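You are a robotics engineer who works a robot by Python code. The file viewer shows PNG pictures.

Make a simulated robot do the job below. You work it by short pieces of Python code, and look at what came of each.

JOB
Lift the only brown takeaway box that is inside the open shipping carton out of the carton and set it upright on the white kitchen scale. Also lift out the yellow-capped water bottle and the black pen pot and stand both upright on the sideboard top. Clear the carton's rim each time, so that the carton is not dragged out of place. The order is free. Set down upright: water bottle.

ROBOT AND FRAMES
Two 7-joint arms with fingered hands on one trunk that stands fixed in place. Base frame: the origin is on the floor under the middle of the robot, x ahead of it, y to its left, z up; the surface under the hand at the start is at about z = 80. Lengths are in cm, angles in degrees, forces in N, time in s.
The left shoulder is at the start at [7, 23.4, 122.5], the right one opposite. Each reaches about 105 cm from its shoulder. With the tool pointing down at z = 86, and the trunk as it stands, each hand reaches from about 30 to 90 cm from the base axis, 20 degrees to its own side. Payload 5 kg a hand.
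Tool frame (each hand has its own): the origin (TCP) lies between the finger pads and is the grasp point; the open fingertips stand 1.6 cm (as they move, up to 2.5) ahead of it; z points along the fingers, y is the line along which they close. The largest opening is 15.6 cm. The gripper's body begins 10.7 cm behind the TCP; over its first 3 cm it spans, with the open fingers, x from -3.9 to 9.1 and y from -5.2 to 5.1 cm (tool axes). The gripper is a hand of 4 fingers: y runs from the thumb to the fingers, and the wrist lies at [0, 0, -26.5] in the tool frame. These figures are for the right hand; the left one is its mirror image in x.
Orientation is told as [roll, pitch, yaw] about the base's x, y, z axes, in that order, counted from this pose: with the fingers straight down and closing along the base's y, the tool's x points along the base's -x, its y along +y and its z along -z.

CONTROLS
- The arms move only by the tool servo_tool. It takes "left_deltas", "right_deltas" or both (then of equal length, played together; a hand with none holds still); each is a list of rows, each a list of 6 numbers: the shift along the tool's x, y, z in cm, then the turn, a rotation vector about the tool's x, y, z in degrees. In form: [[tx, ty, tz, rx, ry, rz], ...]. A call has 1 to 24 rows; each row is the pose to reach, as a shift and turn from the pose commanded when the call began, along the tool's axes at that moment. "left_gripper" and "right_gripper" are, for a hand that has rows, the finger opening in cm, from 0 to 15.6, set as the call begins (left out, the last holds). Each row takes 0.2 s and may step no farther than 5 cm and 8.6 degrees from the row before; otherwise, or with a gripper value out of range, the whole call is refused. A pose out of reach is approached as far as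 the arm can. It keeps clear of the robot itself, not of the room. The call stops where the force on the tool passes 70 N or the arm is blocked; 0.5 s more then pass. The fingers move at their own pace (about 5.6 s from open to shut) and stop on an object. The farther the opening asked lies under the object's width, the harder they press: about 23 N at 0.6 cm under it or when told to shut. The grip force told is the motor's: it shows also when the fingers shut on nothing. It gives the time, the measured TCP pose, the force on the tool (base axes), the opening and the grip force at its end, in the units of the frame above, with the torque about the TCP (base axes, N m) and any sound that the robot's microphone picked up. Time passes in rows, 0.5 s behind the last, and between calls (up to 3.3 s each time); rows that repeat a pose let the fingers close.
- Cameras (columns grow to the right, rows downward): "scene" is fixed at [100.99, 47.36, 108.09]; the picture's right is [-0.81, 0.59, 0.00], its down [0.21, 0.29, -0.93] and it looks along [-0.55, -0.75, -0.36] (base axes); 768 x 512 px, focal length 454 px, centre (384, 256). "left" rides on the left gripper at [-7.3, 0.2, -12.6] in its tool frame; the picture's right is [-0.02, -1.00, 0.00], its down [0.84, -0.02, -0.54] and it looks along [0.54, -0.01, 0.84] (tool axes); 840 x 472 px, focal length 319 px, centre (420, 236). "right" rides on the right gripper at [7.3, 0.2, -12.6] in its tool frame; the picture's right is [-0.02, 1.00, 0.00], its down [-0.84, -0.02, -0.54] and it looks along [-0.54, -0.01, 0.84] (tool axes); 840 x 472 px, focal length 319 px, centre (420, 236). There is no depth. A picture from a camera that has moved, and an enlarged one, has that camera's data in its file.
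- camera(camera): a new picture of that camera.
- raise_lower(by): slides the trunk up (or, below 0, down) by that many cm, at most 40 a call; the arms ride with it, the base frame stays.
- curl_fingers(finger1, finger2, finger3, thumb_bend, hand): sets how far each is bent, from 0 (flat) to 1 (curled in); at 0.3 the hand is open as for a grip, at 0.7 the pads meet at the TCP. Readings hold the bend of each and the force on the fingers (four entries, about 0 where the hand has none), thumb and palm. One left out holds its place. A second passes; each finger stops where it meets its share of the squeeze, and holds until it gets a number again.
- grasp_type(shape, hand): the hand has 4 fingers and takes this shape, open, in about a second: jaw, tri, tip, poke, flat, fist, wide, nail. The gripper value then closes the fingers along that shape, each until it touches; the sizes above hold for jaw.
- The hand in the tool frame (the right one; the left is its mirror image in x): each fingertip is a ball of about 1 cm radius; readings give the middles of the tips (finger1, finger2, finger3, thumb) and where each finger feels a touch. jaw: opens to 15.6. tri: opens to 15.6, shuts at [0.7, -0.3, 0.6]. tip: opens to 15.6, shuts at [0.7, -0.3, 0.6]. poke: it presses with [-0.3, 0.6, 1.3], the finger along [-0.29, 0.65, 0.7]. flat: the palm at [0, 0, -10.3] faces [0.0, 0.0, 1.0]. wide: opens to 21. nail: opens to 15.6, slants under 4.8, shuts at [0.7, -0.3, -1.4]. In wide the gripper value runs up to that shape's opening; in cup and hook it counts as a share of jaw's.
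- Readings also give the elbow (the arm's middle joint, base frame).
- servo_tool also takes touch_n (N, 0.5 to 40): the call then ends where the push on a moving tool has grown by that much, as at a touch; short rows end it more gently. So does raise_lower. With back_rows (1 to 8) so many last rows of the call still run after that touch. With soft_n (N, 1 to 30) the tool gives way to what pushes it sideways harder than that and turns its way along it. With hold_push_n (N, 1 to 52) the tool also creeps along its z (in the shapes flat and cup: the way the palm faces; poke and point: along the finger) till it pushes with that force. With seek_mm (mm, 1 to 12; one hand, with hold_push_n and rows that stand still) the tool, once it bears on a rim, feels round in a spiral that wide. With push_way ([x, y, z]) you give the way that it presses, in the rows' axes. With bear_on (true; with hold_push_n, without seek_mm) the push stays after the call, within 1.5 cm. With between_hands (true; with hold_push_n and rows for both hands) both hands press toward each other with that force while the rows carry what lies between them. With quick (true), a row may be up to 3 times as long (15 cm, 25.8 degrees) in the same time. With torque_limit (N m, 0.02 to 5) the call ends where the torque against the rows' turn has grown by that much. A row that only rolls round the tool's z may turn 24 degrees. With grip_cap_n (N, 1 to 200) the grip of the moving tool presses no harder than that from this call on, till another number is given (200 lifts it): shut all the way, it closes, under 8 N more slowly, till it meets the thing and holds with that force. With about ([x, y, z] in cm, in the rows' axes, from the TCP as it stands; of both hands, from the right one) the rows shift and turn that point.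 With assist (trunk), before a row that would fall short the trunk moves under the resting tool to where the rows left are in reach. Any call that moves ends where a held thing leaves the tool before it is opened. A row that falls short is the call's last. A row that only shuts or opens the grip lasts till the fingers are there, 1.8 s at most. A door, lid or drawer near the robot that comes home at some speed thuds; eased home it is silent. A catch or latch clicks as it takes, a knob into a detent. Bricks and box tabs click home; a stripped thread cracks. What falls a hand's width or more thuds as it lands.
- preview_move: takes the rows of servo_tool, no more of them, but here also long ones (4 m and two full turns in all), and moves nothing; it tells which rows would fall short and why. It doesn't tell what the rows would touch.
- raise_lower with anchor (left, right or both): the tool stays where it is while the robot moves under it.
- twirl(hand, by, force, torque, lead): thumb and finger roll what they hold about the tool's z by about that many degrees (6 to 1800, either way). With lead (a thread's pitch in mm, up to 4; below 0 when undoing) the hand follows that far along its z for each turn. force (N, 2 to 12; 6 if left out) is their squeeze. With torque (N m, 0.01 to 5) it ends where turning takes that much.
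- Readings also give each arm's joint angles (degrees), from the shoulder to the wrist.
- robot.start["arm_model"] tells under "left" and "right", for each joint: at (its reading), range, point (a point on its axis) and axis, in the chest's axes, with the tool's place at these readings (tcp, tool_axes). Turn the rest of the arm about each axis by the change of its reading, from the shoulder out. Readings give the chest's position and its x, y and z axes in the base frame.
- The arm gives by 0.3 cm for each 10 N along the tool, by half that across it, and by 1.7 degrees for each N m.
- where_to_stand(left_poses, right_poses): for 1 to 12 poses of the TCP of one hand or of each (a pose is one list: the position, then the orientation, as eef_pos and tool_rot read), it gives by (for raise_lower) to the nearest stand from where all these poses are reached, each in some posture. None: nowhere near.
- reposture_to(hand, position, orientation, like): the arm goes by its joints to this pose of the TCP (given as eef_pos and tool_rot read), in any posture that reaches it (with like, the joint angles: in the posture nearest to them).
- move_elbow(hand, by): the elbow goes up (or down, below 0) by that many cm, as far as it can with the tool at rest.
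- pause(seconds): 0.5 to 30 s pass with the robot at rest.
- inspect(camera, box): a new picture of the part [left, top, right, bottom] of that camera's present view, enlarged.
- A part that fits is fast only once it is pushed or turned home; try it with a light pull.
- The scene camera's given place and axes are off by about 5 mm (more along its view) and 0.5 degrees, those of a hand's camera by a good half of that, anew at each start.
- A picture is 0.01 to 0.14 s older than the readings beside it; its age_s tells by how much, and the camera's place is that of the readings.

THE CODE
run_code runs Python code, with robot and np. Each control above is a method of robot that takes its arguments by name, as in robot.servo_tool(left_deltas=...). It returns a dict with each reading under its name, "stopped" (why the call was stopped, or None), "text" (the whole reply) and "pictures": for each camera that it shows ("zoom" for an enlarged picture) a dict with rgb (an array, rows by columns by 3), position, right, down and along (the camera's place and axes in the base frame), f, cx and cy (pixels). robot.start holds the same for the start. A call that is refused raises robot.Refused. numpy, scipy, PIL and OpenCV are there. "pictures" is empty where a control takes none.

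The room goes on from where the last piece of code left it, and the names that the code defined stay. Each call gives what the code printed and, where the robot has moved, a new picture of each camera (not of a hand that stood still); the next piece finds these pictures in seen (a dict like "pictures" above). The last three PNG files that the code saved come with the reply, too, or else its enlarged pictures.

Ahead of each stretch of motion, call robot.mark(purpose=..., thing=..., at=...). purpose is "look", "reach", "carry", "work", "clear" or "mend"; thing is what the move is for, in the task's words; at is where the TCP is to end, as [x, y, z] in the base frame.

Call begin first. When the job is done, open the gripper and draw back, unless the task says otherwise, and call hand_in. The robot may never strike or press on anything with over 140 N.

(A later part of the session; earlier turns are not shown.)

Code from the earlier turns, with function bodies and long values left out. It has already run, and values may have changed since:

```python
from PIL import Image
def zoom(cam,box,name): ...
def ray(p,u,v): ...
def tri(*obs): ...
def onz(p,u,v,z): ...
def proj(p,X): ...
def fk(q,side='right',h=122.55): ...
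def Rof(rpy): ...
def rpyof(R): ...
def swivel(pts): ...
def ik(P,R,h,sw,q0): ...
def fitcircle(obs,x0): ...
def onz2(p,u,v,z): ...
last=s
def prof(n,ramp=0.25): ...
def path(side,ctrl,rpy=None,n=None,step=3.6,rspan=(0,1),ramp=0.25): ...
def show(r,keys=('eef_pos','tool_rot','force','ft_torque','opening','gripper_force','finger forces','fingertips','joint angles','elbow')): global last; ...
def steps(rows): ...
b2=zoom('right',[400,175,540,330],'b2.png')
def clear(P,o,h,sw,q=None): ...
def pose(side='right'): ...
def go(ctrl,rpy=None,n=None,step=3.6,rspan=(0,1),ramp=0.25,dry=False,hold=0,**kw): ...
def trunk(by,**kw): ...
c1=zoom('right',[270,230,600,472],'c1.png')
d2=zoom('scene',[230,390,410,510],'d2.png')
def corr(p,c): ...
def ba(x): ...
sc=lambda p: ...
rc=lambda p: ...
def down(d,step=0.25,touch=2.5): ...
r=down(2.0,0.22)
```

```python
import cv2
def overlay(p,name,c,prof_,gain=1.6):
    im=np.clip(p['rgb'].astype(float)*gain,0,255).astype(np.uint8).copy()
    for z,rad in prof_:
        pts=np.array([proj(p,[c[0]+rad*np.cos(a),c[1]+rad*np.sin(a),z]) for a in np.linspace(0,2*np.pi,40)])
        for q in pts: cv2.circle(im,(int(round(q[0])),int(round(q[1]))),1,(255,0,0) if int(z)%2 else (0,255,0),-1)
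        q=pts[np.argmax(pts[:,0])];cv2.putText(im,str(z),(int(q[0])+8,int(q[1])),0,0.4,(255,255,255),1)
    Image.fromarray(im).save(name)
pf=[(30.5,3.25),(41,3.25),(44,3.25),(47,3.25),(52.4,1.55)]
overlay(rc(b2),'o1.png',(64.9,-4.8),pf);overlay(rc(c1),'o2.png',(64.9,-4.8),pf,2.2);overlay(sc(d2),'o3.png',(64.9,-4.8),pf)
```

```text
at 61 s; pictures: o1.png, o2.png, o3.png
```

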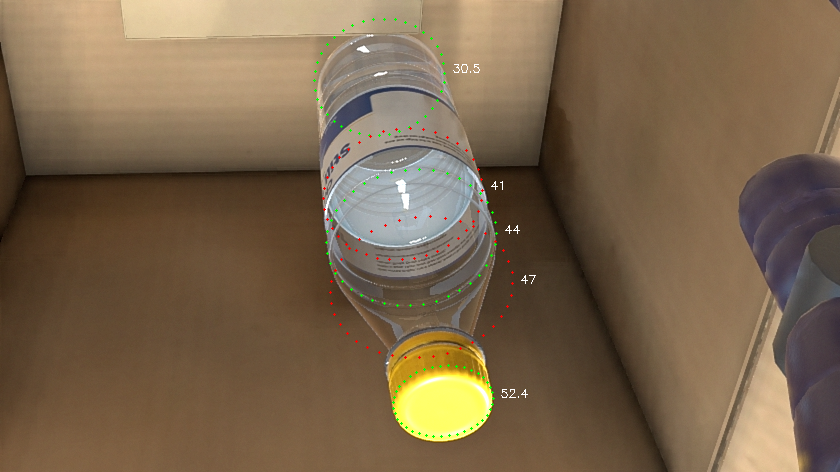

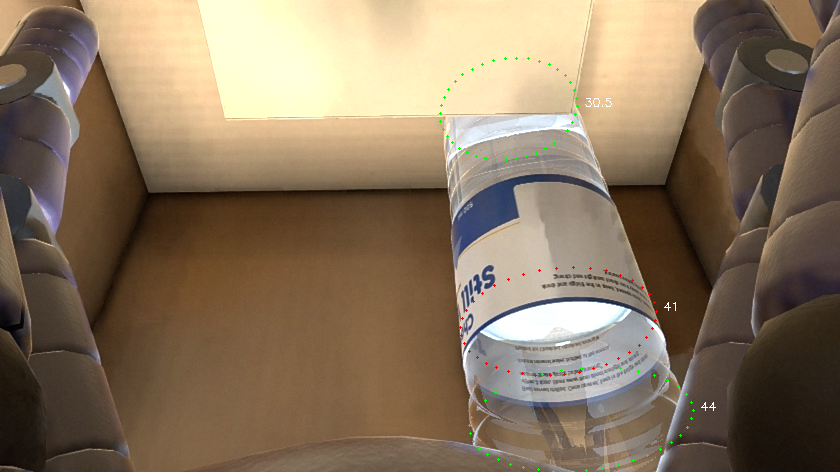

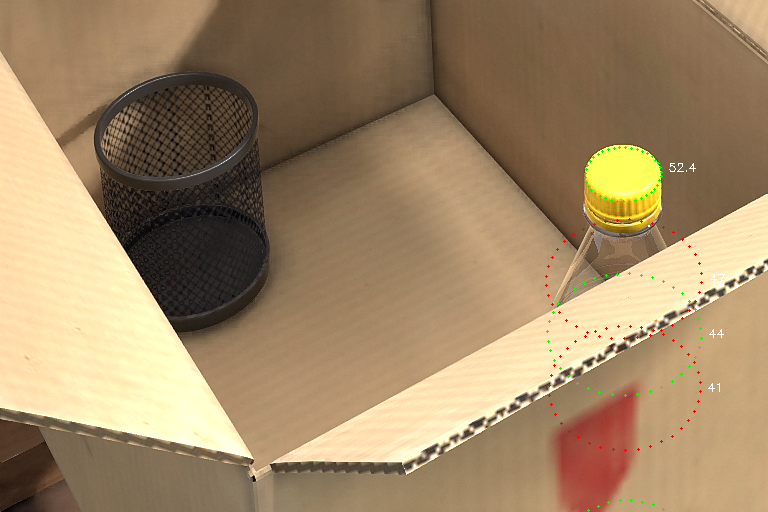

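```python
robot.mark(purpose='clear',thing='black pen pot',at=[56,-71,86.7])
r=robot.servo_tool(right_deltas=[[0]*6],right_gripper=10.5);show(r,('opening','finger forces','fingertips'))
assert r['right_opening']>10
robot.mark(purpose='reach',thing='yellow-capped water bottle',at=[65.1,-4.8,43.3])
r=go([(56,-70,105),(60,-35,99),(66,-10,96),(66,-7,85)],[9,0,90],rspan=(.15,.95))
for P in ([66,-7,68],[65.1,-4.8,43.3]): clear(P,[9,0,90],105.45,swivel(fk(r['right_joint angles'])[2]))
```

```text
t 62.6 stopped None chest [-0.04, 0.04, 122.77]
  opening 10.25
  finger forces [0.0, 0.0, 0.0, 0.0, 0.0, 0.0]
  fingertips [[2.21, 6.2, 0.59], [-2.25, 6.18, 0.63], [-2.25, -6.03, 0.65], [2.24, -6.21, 0.56]]
t 67.7 stopped None chest [-0.03, 0.06, 122.78]
  eef_pos [65.76, -6.82, 84.9]
  tool_rot [9.1, 0.2, 89.9]
  force [-0.5, -0.6, -1.2]
  ft_torque [0.02, -0.03, 0.04]
  opening 10.26
  gripper_force 0.0
  finger forces [0.1, 0.1, 0.1, 0.0, 0.1, 0.0]
  fingertips [[2.21, 6.2, 0.59], [-2.25, 6.18, 0.63], [-2.16, -6.26, 0.55], [2.24, -6.21, 0.56]]
  joint angles [86.3, 25.1, -101.8, 63.9, -81.5, 83.8, 37.9]
  elbow [40.13, -35.42, 119.75]
  swivel 7
[66, -7, 68] sw 7 q [  87.   25. -102.   64.  -81.   84.   38.] err 0.0 elbow [ 40. -35. 103.] flap 35.2 sideboard 25.4
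[65.1, -4.8, 43.3] sw 7 q [  66.    9. -107.   35.  -83.   67.   27.] err 0.0 elbow [ 39. -25.  90.] flap 16.6 sideboard 23.4
at 68 s; pictures: scene, right
```

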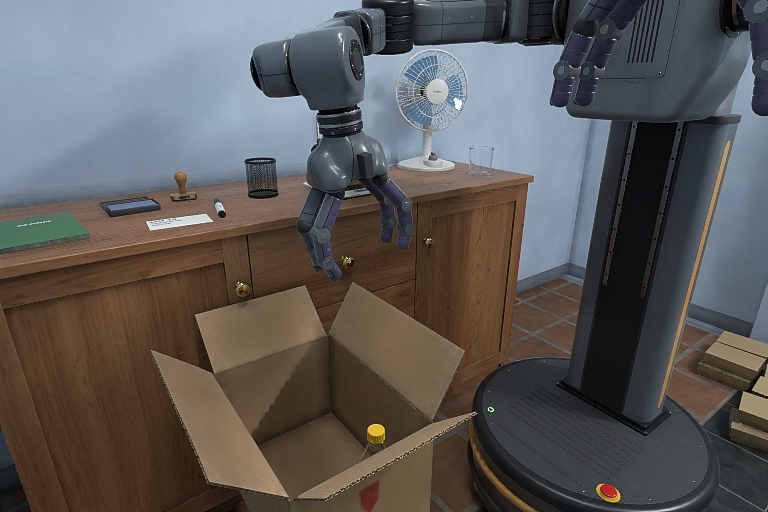

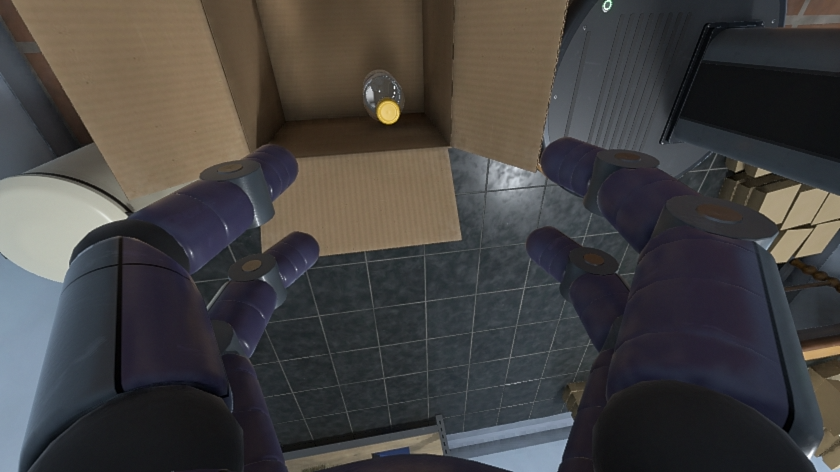

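```python
h1=zoom('right',[300,50,480,170],'h1.png')
r=trunk(-17)
r=go([(65.5,-5.1,61),(65.4,-5.0,54)],n=7,right_gripper=7.6)
h2=zoom('right',[290,100,560,300],'h2.png')
h3=zoom('scene',[300,340,470,480],'h3.png')
```

```text
{'position': array([ 67.73, -14.14,  97.39]), 'right': array([-0.987 ,  0.0253,  0.1588]), 'down': array([0.1069, 0.8407, 0.5309]), 'along': array([-0.1201,  0.5409, -0.8324]), 'f': 1254.7, 'cx': 538.0, 'cy': 731.6, 'age_s': 0.043, 'rgb': (472, 840, 3)}
t 70.2 stopped None chest [-0.02, -0.06, 105.88]
  eef_pos [66.02, -6.93, 68.05]
  tool_rot [9.0, 0.2, 89.9]
  force [-0.1, 0.4, 0.0]
  ft_torque [0.0, -0.02, -0.02]
  opening 10.26
  gripper_force 0.1
  finger forces [0.0, 0.0, 0.0, 0.0, 0.1, 0.0]
  fingertips [[2.21, 6.2, 0.59], [-2.25, 6.18, 0.63], [-2.16, -6.26, 0.55], [2.24, -6.21, 0.56]]
  joint angles [86.9, 25.0, -102.7, 63.9, -80.7, 83.4, 37.8]
  elbow [40.01, -35.42, 103.42]
t 71.9 stopped None chest [0.01, -0.06, 105.89]
  eef_pos [65.14, -4.8, 53.75]
  tool_rot [9.1, 0.2, 90.0]
  force [-0.5, -0.1, -0.1]
  ft_torque [-0.02, -0.01, 0.02]
  opening 7.55
  gripper_force 0.1
  finger forces [0.0, 0.1, 0.0, 0.0, 0.1, 0.0]
  fingertips [[2.26, 4.69, 0.55], [-2.16, 4.67, 0.55], [-2.2, -4.8, 0.53], [2.25, -4.8, 0.67]]
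  joint angles [75.4, 17.2, -105.2, 52.0, -83.8, 73.7, 34.7]
  elbow [40.14, -30.52, 96.5]
  swivel 7
{'position': array([ 67.01, -12.19,  66.23]), 'right': array([-0.987 ,  0.0246,  0.1587]), 'down': array([0.1066, 0.8391, 0.5333]), 'along': array([-0.1201,  0.5433, -0.8309]), 'f': 752.8, 'cx': 408.2, 'cy': 321.0, 'age_s': 0.038, 'rgb': (472, 840, 3)}
{'position': array([100.99,  47.36, 108.09]), 'right': array([-0.8073,  0.5901,  0.    ]), 'down': array([ 0.2112,  0.2889, -0.9338]), 'along': array([-0.551 , -0.7539, -0.3579]), 'f': 1660.2, 'cx': 380.3, 'cy': -307.2, 'age_s': 0.087, 'rgb': (512, 768, 3)}
at 72 s; pictures: scene, right, left, h1.png, h2.png, h3.png
```

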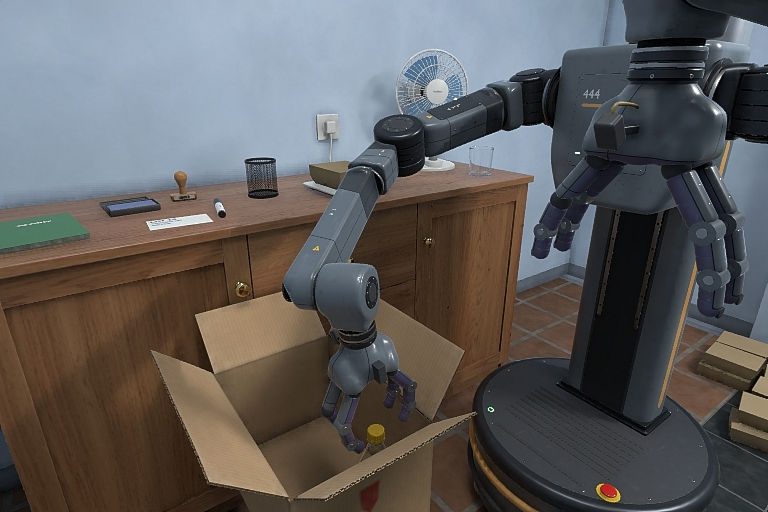

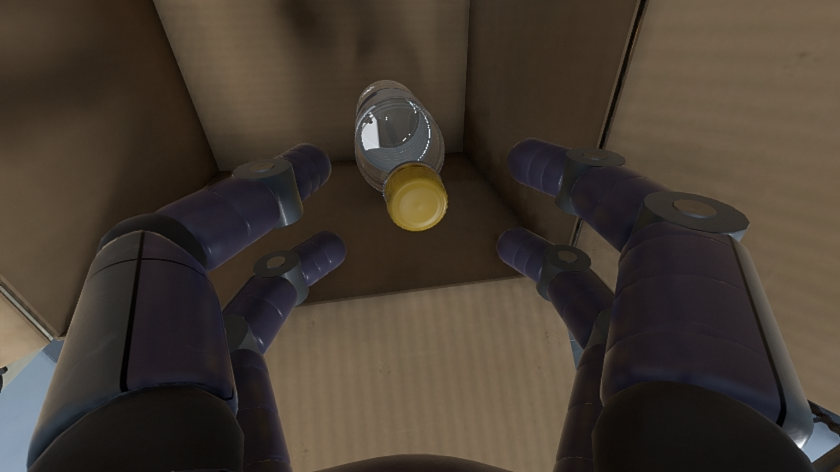

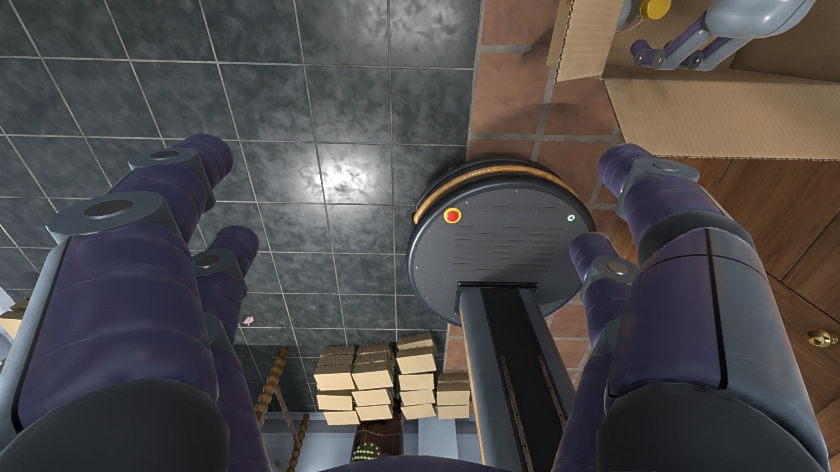

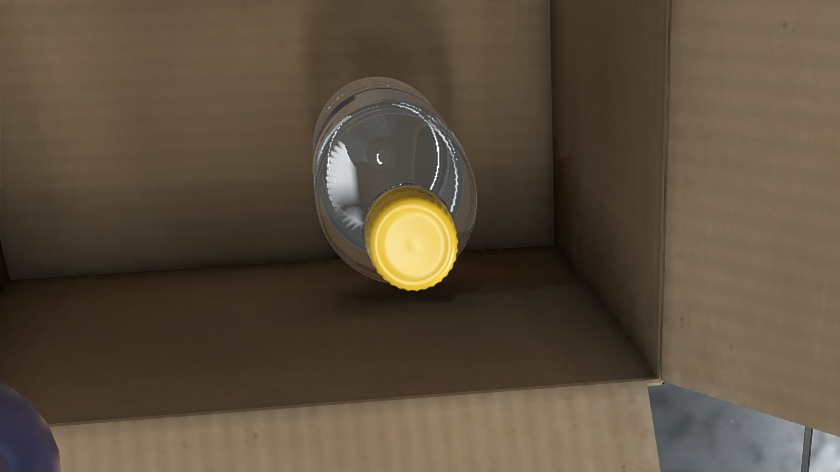

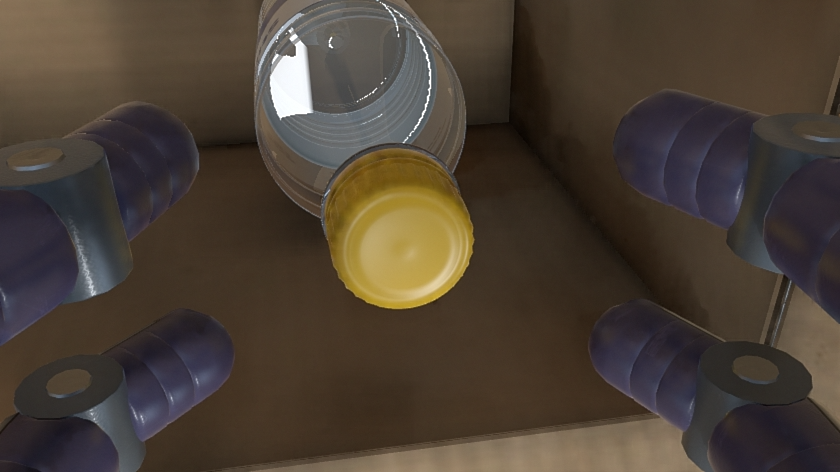

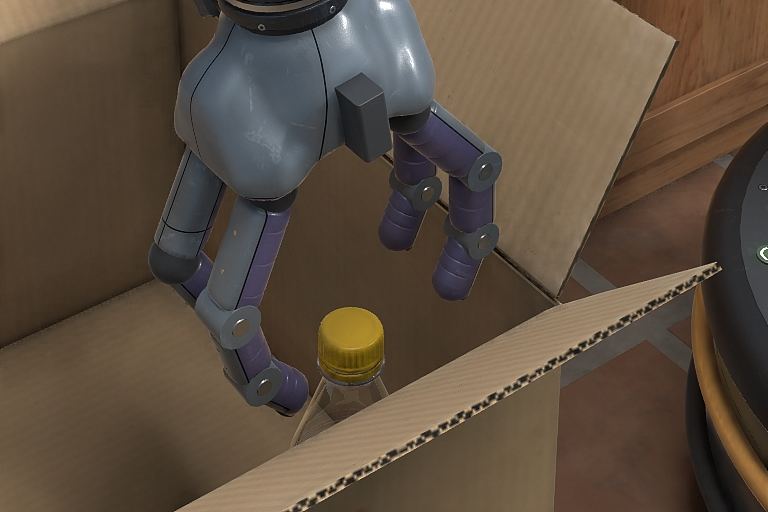

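```python
R9=seen['right'];L9=seen['left']
print('cap',tri((rc(h2),405,252),(sc(h3),351,327)),tri((rc(h2),405,252),(rc(h1),412,245)),tri((rc(h2),405,252),(rc(b2),442,402)),onz(rc(h2),405,252,52.2),onz(h2,405,252,52.2))
print('wall -x',onz(rc(R9),637,0,53),onz(rc(R9),600,145,53),'wall +y',onz(rc(h2),600,417,53),onz(rc(h2),260,463,53))
P=np.array(last['right_eef_pos']);Rm=Rof(last['right_tool_rot'])
tips=[P+Rm@np.array(t) for t in last['right_fingertips']]
print(np.round(tips,2));print([np.round(proj(rc(h2),t)) for t in tips],[np.round(proj(h2,t)) for t in tips],[np.round(proj(sc(h3),t)) for t in tips])
def ony(p,u,v,y):
    o,d=ray(p,u,v);return np.round(o+d*(y-o[1])/d[1],2)
print('PIP',ony(sc(h3),486,171,-4.8+3.2),ony(rc(R9),694,208,-4.8-3.2),ony(rc(R9),749,225,-4.8-3.2))
h4=zoom('left',[600,0,800,112],'h4.png')
```

```text
cap (array([64.92, -4.71, 52.76]), [0.03, 0.03]) (array([64.95, -4.8 , 52.97]), [0.03, 0.03]) (array([64.78, -4.2 , 51.84]), [0.02, 0.02]) [64.81 -4.4  52.2 ] [65.01 -4.76 52.2 ]
wall -x [ 56.28 -12.7   53.  ] [56.11 -7.15 53.  ] wall +y [60.15  0.37 53.  ] [68.57  0.41 53.  ]
[[60.42 -7.06 53.96]
 [60.44 -2.64 53.94]
 [69.8  -2.6  52.46]
 [69.77 -7.05 52.34]]
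[array([649., 145.]), array([618., 340.]), array([185., 353.]), array([141., 157.])] [array([664., 160.]), array([630., 356.]), array([191., 367.]), array([150., 170.])] [array([398., 243.]), array([453., 293.]), array([290., 404.]), array([239., 348.])]
PIP [59.47 -1.6  61.13] [58.83 -8.   60.48] [58.33 -8.   61.45]
{'position': array([ 62.16,  26.97, 103.52]), 'right': array([ 2.540e-02, -9.997e-01, -3.000e-04]), 'down': array([-0.8385, -0.0215,  0.5445]), 'along': array([-0.5443, -0.0136, -0.8387]), 'f': 1339.8, 'cx': -756.0, 'cy': 991.2, 'age_s': 0.042, 'rgb': (472, 840, 3)}
at 72 s; pictures: h4.png
```

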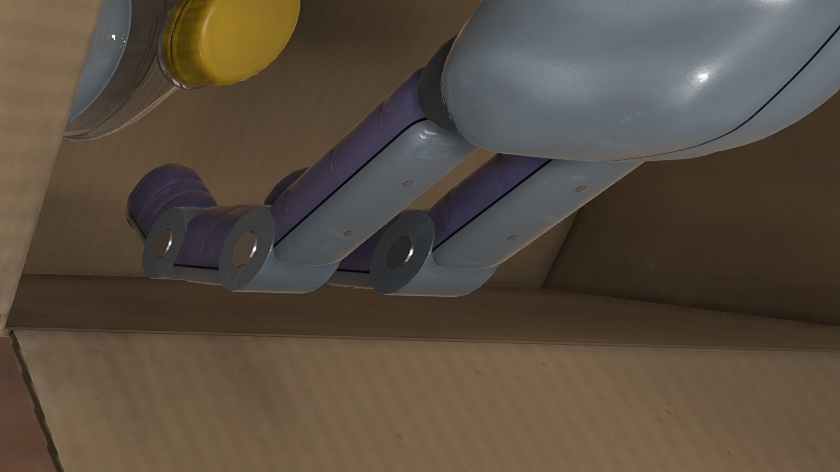

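```python
r=go([(65.25,-4.8,43.6)],n=7)
assert r['stopped'] is None and max(r['right_finger forces'])<1 and np.linalg.norm(r['right_force'])<3
R10=robot.camera(camera='right')['pictures']['right']
r=robot.servo_tool(right_deltas=[[0]*6],right_gripper=3.3,grip_cap_n=13);show(r);print(r.get('right_touch'),r.get('right_mean force'))
Image.fromarray(R10['rgb']).save('R10.png')
h5=zoom('scene',[300,360,470,500],'h5.png')
```

```text
t 73.7 stopped None chest [0.01, -0.06, 105.89]
  eef_pos [65.1, -4.73, 43.55]
  tool_rot [9.1, 0.2, 90.0]
  force [0.5, 0.1, 0.1]
  ft_torque [-0.02, -0.01, -0.01]
  opening 7.55
  gripper_force 0.0
  finger forces [0.0, 0.1, 0.0, 0.1, 0.0, 0.1]
  fingertips [[2.26, 4.69, 0.55], [-2.16, 4.67, 0.55], [-2.2, -4.8, 0.53], [2.25, -4.8, 0.67]]
  joint angles [65.6, 8.2, -105.5, 33.9, -84.0, 67.7, 26.6]
  elbow [38.82, -25.38, 90.66]
  swivel 6
t 75.0 stopped None chest [0.02, -0.06, 105.89]
  eef_pos [65.13, -4.77, 43.51]
  tool_rot [9.0, 0.2, 90.0]
  force [-0.3, 0.0, -0.3]
  ft_torque [0.01, -0.03, 0.02]
  opening 4.64
  gripper_force 12.4
  finger forces [6.6, 8.7, 9.4, 0.0, 6.5, 0.0]
  fingertips [[2.23, 2.81, 0.52], [-2.26, 3.26, 0.67], [-2.24, -3.28, 0.64], [2.24, -2.87, 0.5]]
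  joint angles [65.6, 8.3, -105.6, 34.1, -84.0, 67.5, 26.7]
  elbow [38.82, -25.38, 90.66]
[[1.72, 2.41, 0.38], [-1.87, 2.72, 0.49], [-1.81, -2.86, 0.67], [1.73, -2.41, 0.66]] [0.33, 0.16, -0.02]
{'position': array([100.99,  47.36, 108.09]), 'right': array([-0.8073,  0.5901,  0.    ]), 'down': array([ 0.2112,  0.2889, -0.9338]), 'along': array([-0.551 , -0.7539, -0.3579]), 'f': 1660.2, 'cx': 380.3, 'cy': -380.3, 'age_s': 0.05, 'rgb': (512, 768, 3)}
at 75 s; pictures: scene, right, R10.png, h5.png
```

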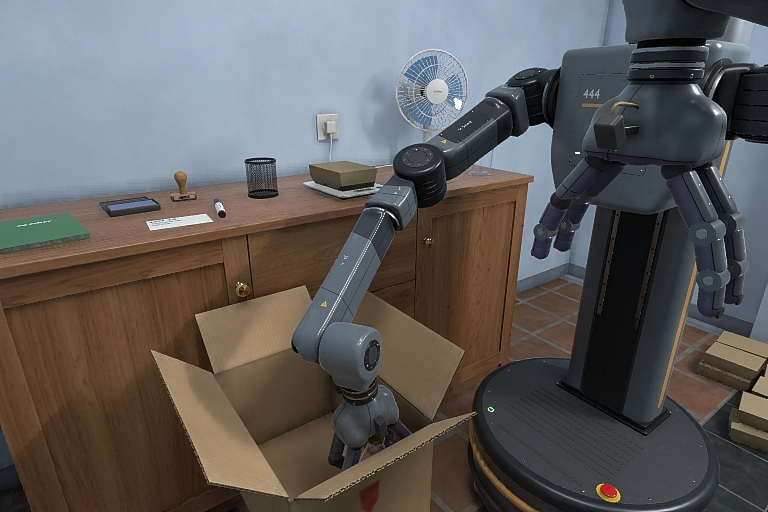

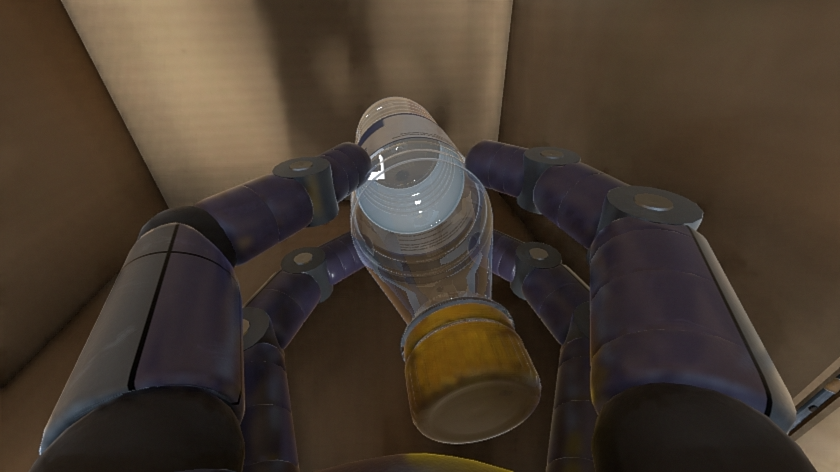

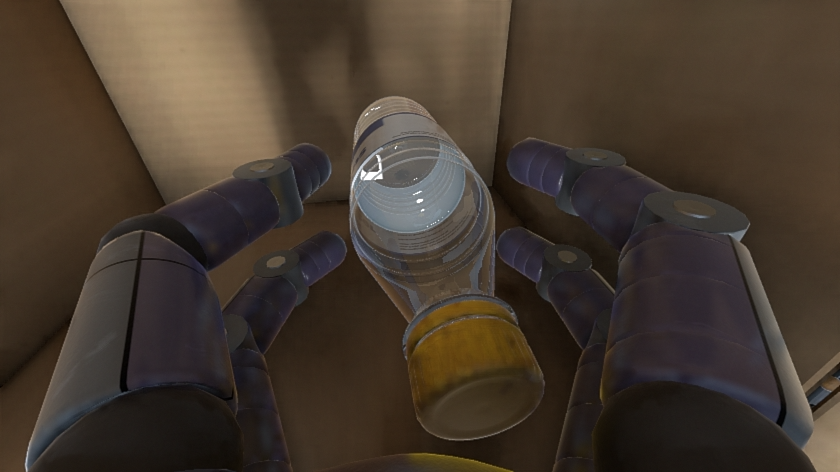

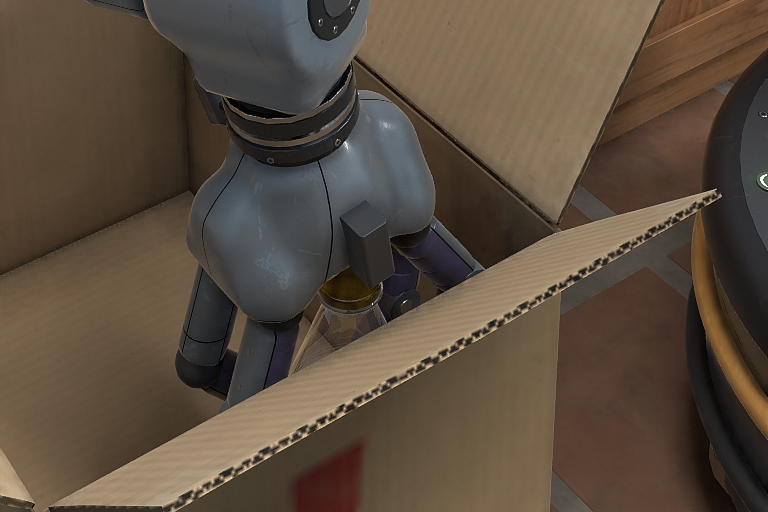

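```python
R11=seen['right']
robot.mark(purpose='carry',thing='yellow-capped water bottle',at=[56,-58,93.2])
r=go([(65.3,-5.2,50),(66,-8,58),(66,-9,76)],n=13,ramp=0.35)
h6=zoom('scene',[250,190,450,420],'h6.png')
go([(66,-11,106),(60,-40,104),(56,-58,108),(56,-58,94.6)],dry=True)
for P in ([56,-58,93.2],[56,-58,106],[58,-45,110]): clear(P,[9,0,90],105.9,7)
```

```text
t 77.9 stopped None chest [0.03, -0.06, 105.88]
  eef_pos [65.95, -8.95, 75.88]
  tool_rot [9.0, 0.2, 89.9]
  force [0.1, 0.0, -3.3]
  ft_torque [0.0, 0.01, 0.03]
  opening 4.58
  gripper_force 13.6
  finger forces [6.6, 8.7, 9.3, 0.1, 6.3, 0.1]
  fingertips [[2.23, 2.81, 0.52], [-2.26, 3.26, 0.67], [-2.24, -3.28, 0.64], [2.24, -2.87, 0.5]]
  joint angles [92.3, 29.3, -100.0, 68.3, -79.3, 89.7, 38.2]
  elbow [39.24, -37.55, 106.56]
  swivel 6
{'position': array([100.99,  47.36, 108.09]), 'right': array([-0.8073,  0.5901,  0.    ]), 'down': array([ 0.2112,  0.2889, -0.9338]), 'along': array([-0.551 , -0.7539, -0.3579]), 'f': 1010.6, 'cx': 459.7, 'cy': 146.9, 'age_s': 0.08, 'rgb': (512, 768, 3)}
[[ 66.   -9.   76.5]
 [ 66.   -9.2  77.8]
 [ 66.   -9.5  79.9]
 [ 65.9 -10.1  82.7]
 [ 65.7 -11.1  85.8]
 [ 65.4 -12.6  89. ]
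 [ 65.1 -14.6  91.9]
 [ 64.6 -16.9  94.5]
 [ 64.1 -19.6  96.7]
 [ 63.5 -22.6  98.6]
 [ 62.8 -25.7 100.1]
 [ 62.2 -29.  101.4]
 [ 61.5 -32.3 102.3]
 [ 60.8 -35.7 103. ]
 [ 60.1 -39.1 103.5]
 [ 59.3 -42.6 103.7]
 [ 58.6 -46.1 103.7]
 [ 57.8 -49.5 103.3]
 [ 57.1 -52.8 102.3]
 [ 56.5 -55.6 100.7]
 [ 56.2 -57.2  98.5]
 [ 56.  -57.9  96.4]
 [ 56.  -58.   95.1]
 [ 56.  -58.   94.6]] (np.float64(3.55), np.float64(0.0)) every row is in reach
right fingertips at the last pose, as now bent (base frame): [[53.0, -60.1, 94.4], [52.5, -55.7, 94.4], [59.1, -55.7, 93.4], [58.7, -60.1, 93.5]]
[56, -58, 93.2] sw 7 q [ 136.   71. -133.   68.  -79.  105.   -8.] err 0.0 elbow [ 18. -56. 114.] flap 54.0 sideboard 30.9
[56, -58, 106] sw 7 q [ 144.   62. -135.   57.  -75.  115.  -13.] err 0.0 elbow [ 20. -53. 120.] flap 59.4 sideboard 33.3
[58, -45, 110] sw 13 q [ 144.   54. -134.   64.  -65.  115.    2.] err 0.01 elbow [ 22. -50. 123.] flap 59.4 sideboard 34.3
at 78 s; pictures: scene, right, h6.png
```

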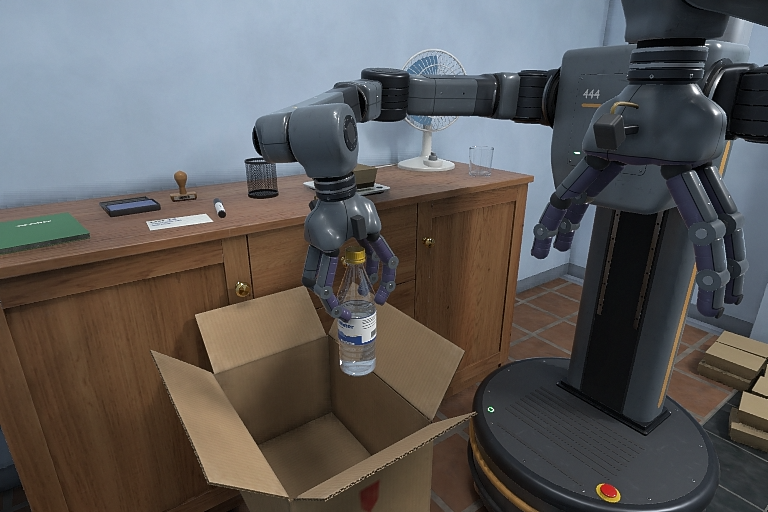

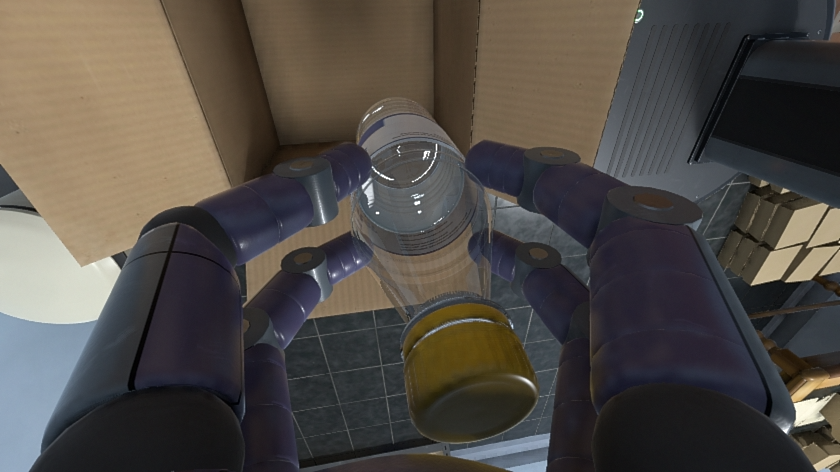

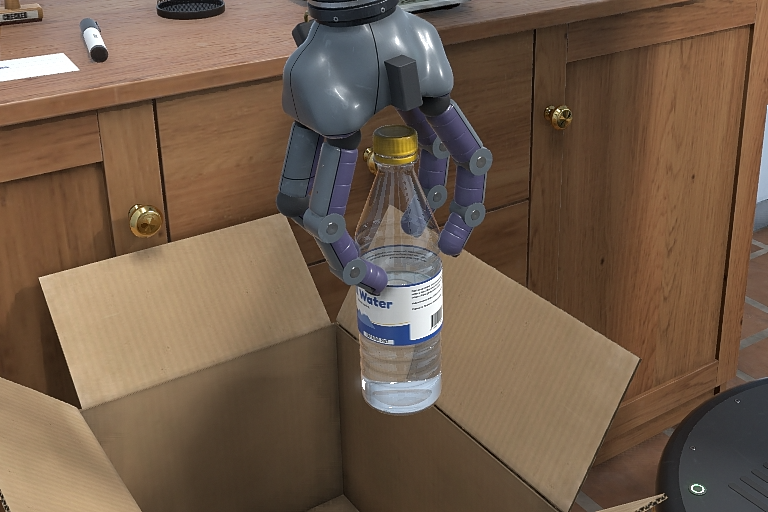

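```python
r=go([(66,-11,105),(60,-40,102),(56,-58,106),(56,-58,94.5)],[8.3,0,90])
assert r['stopped'] is None
r=down(2.0,0.2,touch=3.5)
h7=zoom('scene',[200,90,380,230],'h7.png')
```

```text
t 83.2 stopped None chest [0.12, -0.03, 105.81]
  eef_pos [55.89, -57.93, 94.28]
  tool_rot [8.4, 0.0, 90.0]
  force [0.7, -0.8, -2.2]
  ft_torque [0.01, 0.06, -0.03]
  opening 4.57
  gripper_force 13.8
  finger forces [6.2, 9.2, 10.8, 0.0, 7.2, 0.1]
  fingertips [[2.23, 2.81, 0.52], [-2.26, 3.26, 0.67], [-2.24, -3.28, 0.64], [2.24, -2.87, 0.5]]
  joint angles [123.1, 73.9, -112.6, 68.2, -86.4, 110.1, -7.3]
  elbow [18.12, -56.11, 111.53]
  swivel -1
t 85.8 stopped stopped in row 10 (right hand): the force on the tool changed by as much as was asked; the commanded pose now lies on the row's line, as far along as the tool got chest [0.1, -0.01, 105.81]
  eef_pos [55.89, -57.84, 92.88]
  tool_rot [8.4, 0.0, 89.9]
  force [0.3, 0.2, -1.7]
  ft_torque [0.0, 0.02, 0.03]
  opening 4.57
  gripper_force 12.5
  finger forces [6.5, 10.2, 11.4, 0.0, 7.2, 0.0]
  fingertips [[2.23, 2.81, 0.52], [-2.26, 3.26, 0.67], [-2.15, -3.32, 0.57], [2.24, -2.87, 0.5]]
  joint angles [121.8, 74.6, -112.5, 69.0, -86.4, 108.9, -6.9]
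  elbow [18.17, -56.19, 111.25]
{'position': array([100.99,  47.36, 108.09]), 'right': array([-0.8073,  0.5901,  0.    ]), 'down': array([ 0.2112,  0.2889, -0.9338]), 'along': array([-0.551 , -0.7539, -0.3579]), 'f': 1660.2, 'cx': 727.8, 'cy': 607.1, 'age_s': 0.079, 'rgb': (512, 768, 3)}
at 86 s; pictures: scene, right, h7.png
```

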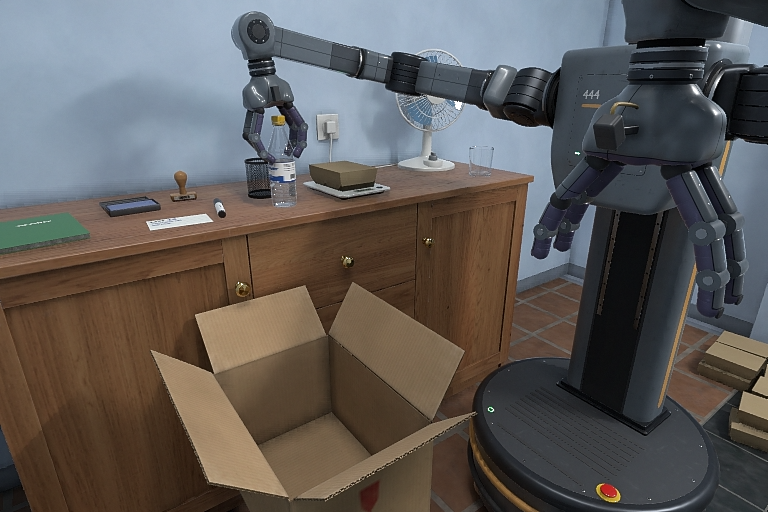

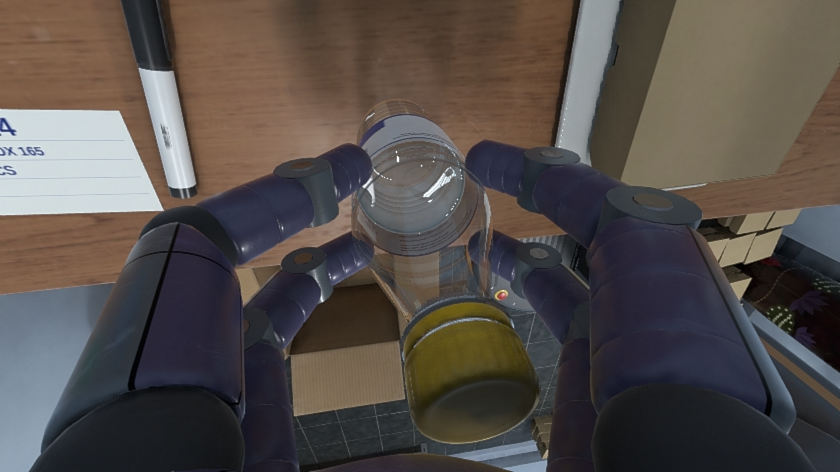

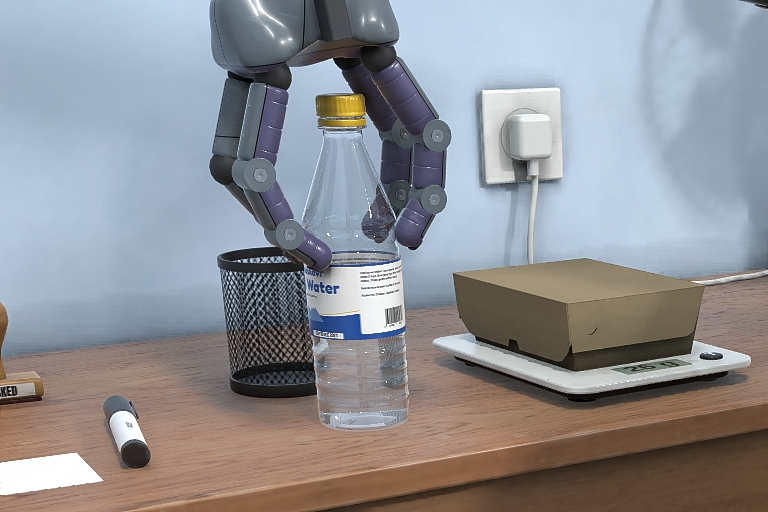

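```python
print(proj(sc(h7),[55.7,-57.55,80.45]),proj(sc(h7),[55.7,-57.55,102.45]))
overlay(sc(h7),'o4.png',(55.7,-57.55),[(80.5,2.9),(92,3.2),(102.4,1.55)],1.0)
go([(56.6,-57.9,102),(57,-52,106),(57,-36,105)],dry=True)
```

```text
[364.10306315 419.8730617 ] [337.3185132   84.75074306]
[[ 56.1 -58.   94. ]
 [ 56.3 -57.5  96.8]
 [ 56.5 -56.1  99.9]
 [ 56.7 -53.5 102.4]
 [ 56.8 -50.4 103.9]
 [ 56.9 -47.  104.7]
 [ 57.  -43.5 105.1]
 [ 57.  -39.9 105.1]
 [ 57.  -37.1 105.1]
 [ 57.  -36.  105. ]] (np.float64(3.52), np.float64(0.0)) every row is in reach
right fingertips at the last pose, as now bent (base frame): [[54.0, -38.1, 104.8], [53.5, -33.7, 104.8], [60.1, -33.7, 103.9], [59.7, -38.1, 104.0]]
at 86 s; pictures: scene, o4.png
```

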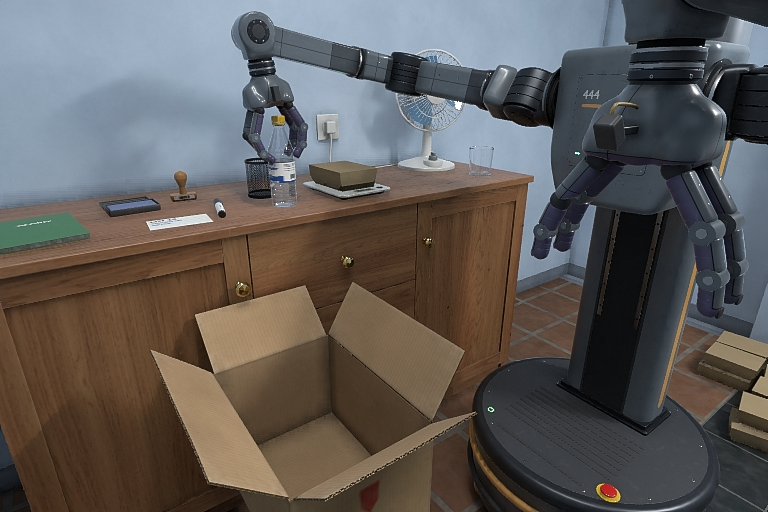

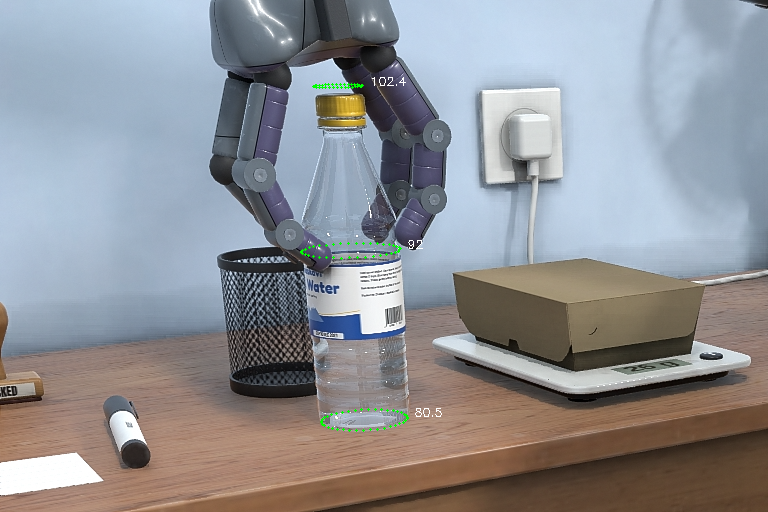

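```python
robot.mark(purpose='clear',thing='yellow-capped water bottle',at=[57,-36,106])
r=robot.servo_tool(right_deltas=[[0]*6],right_gripper=9.0);show(r,('opening','finger forces','fingertips','force'))
assert r['right_opening']>8.3 and max(r['right_finger forces'])<0.4
r=go([(56.1,-57.9,103),(56.3,-52,107),(57,-36,106)],n=11,right_gripper=12)
k1=zoom('scene',[200,100,410,235],'k1.png')
```

```text
t 87.2 stopped None chest [0.1, -0.01, 105.81]
  opening 8.95
  finger forces [0.0, 0.0, 0.0, 0.0, 0.1, 0.1]
  fingertips [[2.21, 5.44, 0.62], [-2.24, 5.5, 0.62], [-2.25, -5.55, 0.61], [2.14, -5.44, 0.56]]
  force [-0.3, 0.4, 0.8]
t 89.9 stopped None chest [0.11, -0.01, 105.79]
  eef_pos [56.79, -35.83, 106.0]
  tool_rot [8.4, 0.1, 90.0]
  force [-1.0, 0.4, -0.8]
  ft_torque [0.01, -0.02, 0.0]
  opening 11.65
  gripper_force 0.1
  finger forces [0.1, 0.0, 0.1, 0.0, 0.1, 0.1]
  fingertips [[2.24, 7.02, 0.59], [-2.2, 7.04, 0.69], [-2.19, -6.88, 0.56], [2.21, -6.91, 0.64]]
  joint angles [137.4, 56.7, -121.9, 78.2, -65.5, 112.0, 18.0]
  elbow [22.74, -50.93, 120.4]
  swivel 9
{'position': array([100.99,  47.36, 108.09]), 'right': array([-0.8073,  0.5901,  0.    ]), 'down': array([ 0.2112,  0.2889, -0.9338]), 'along': array([-0.551 , -0.7539, -0.3579]), 'f': 1660.2, 'cx': 672.9, 'cy': 579.7, 'age_s': 0.084, 'rgb': (512, 768, 3)}
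at 90 s; pictures: scene, right, k1.png
```

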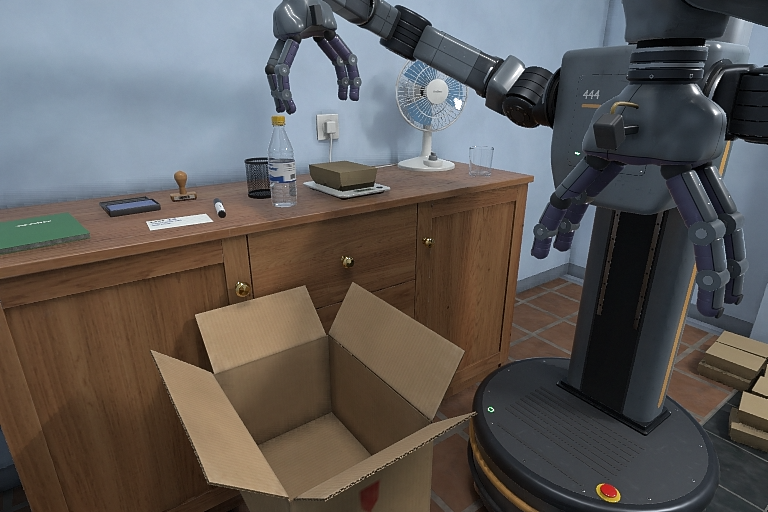

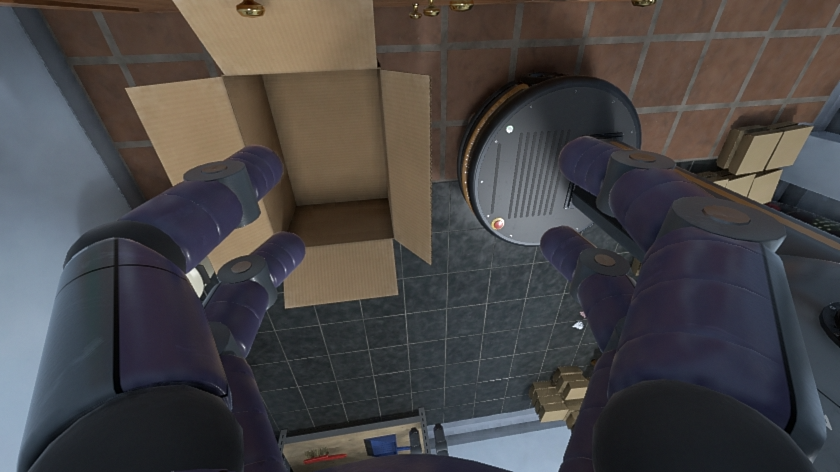

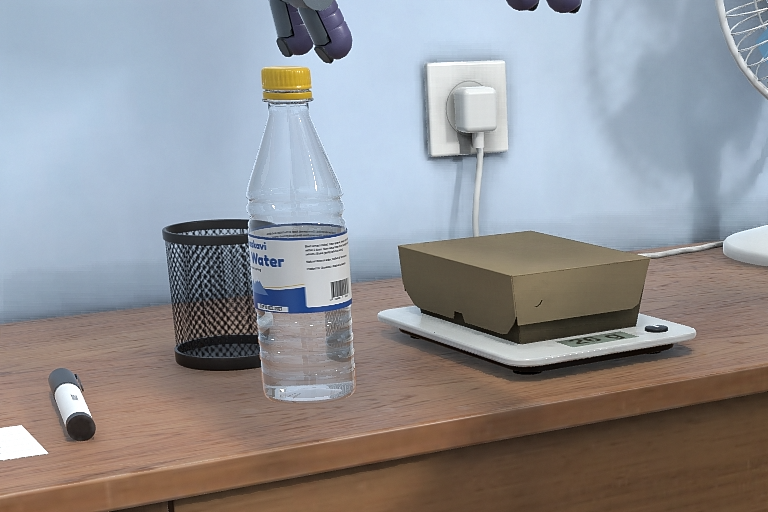

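Request:
hand_in()

```text
Handed in.
```

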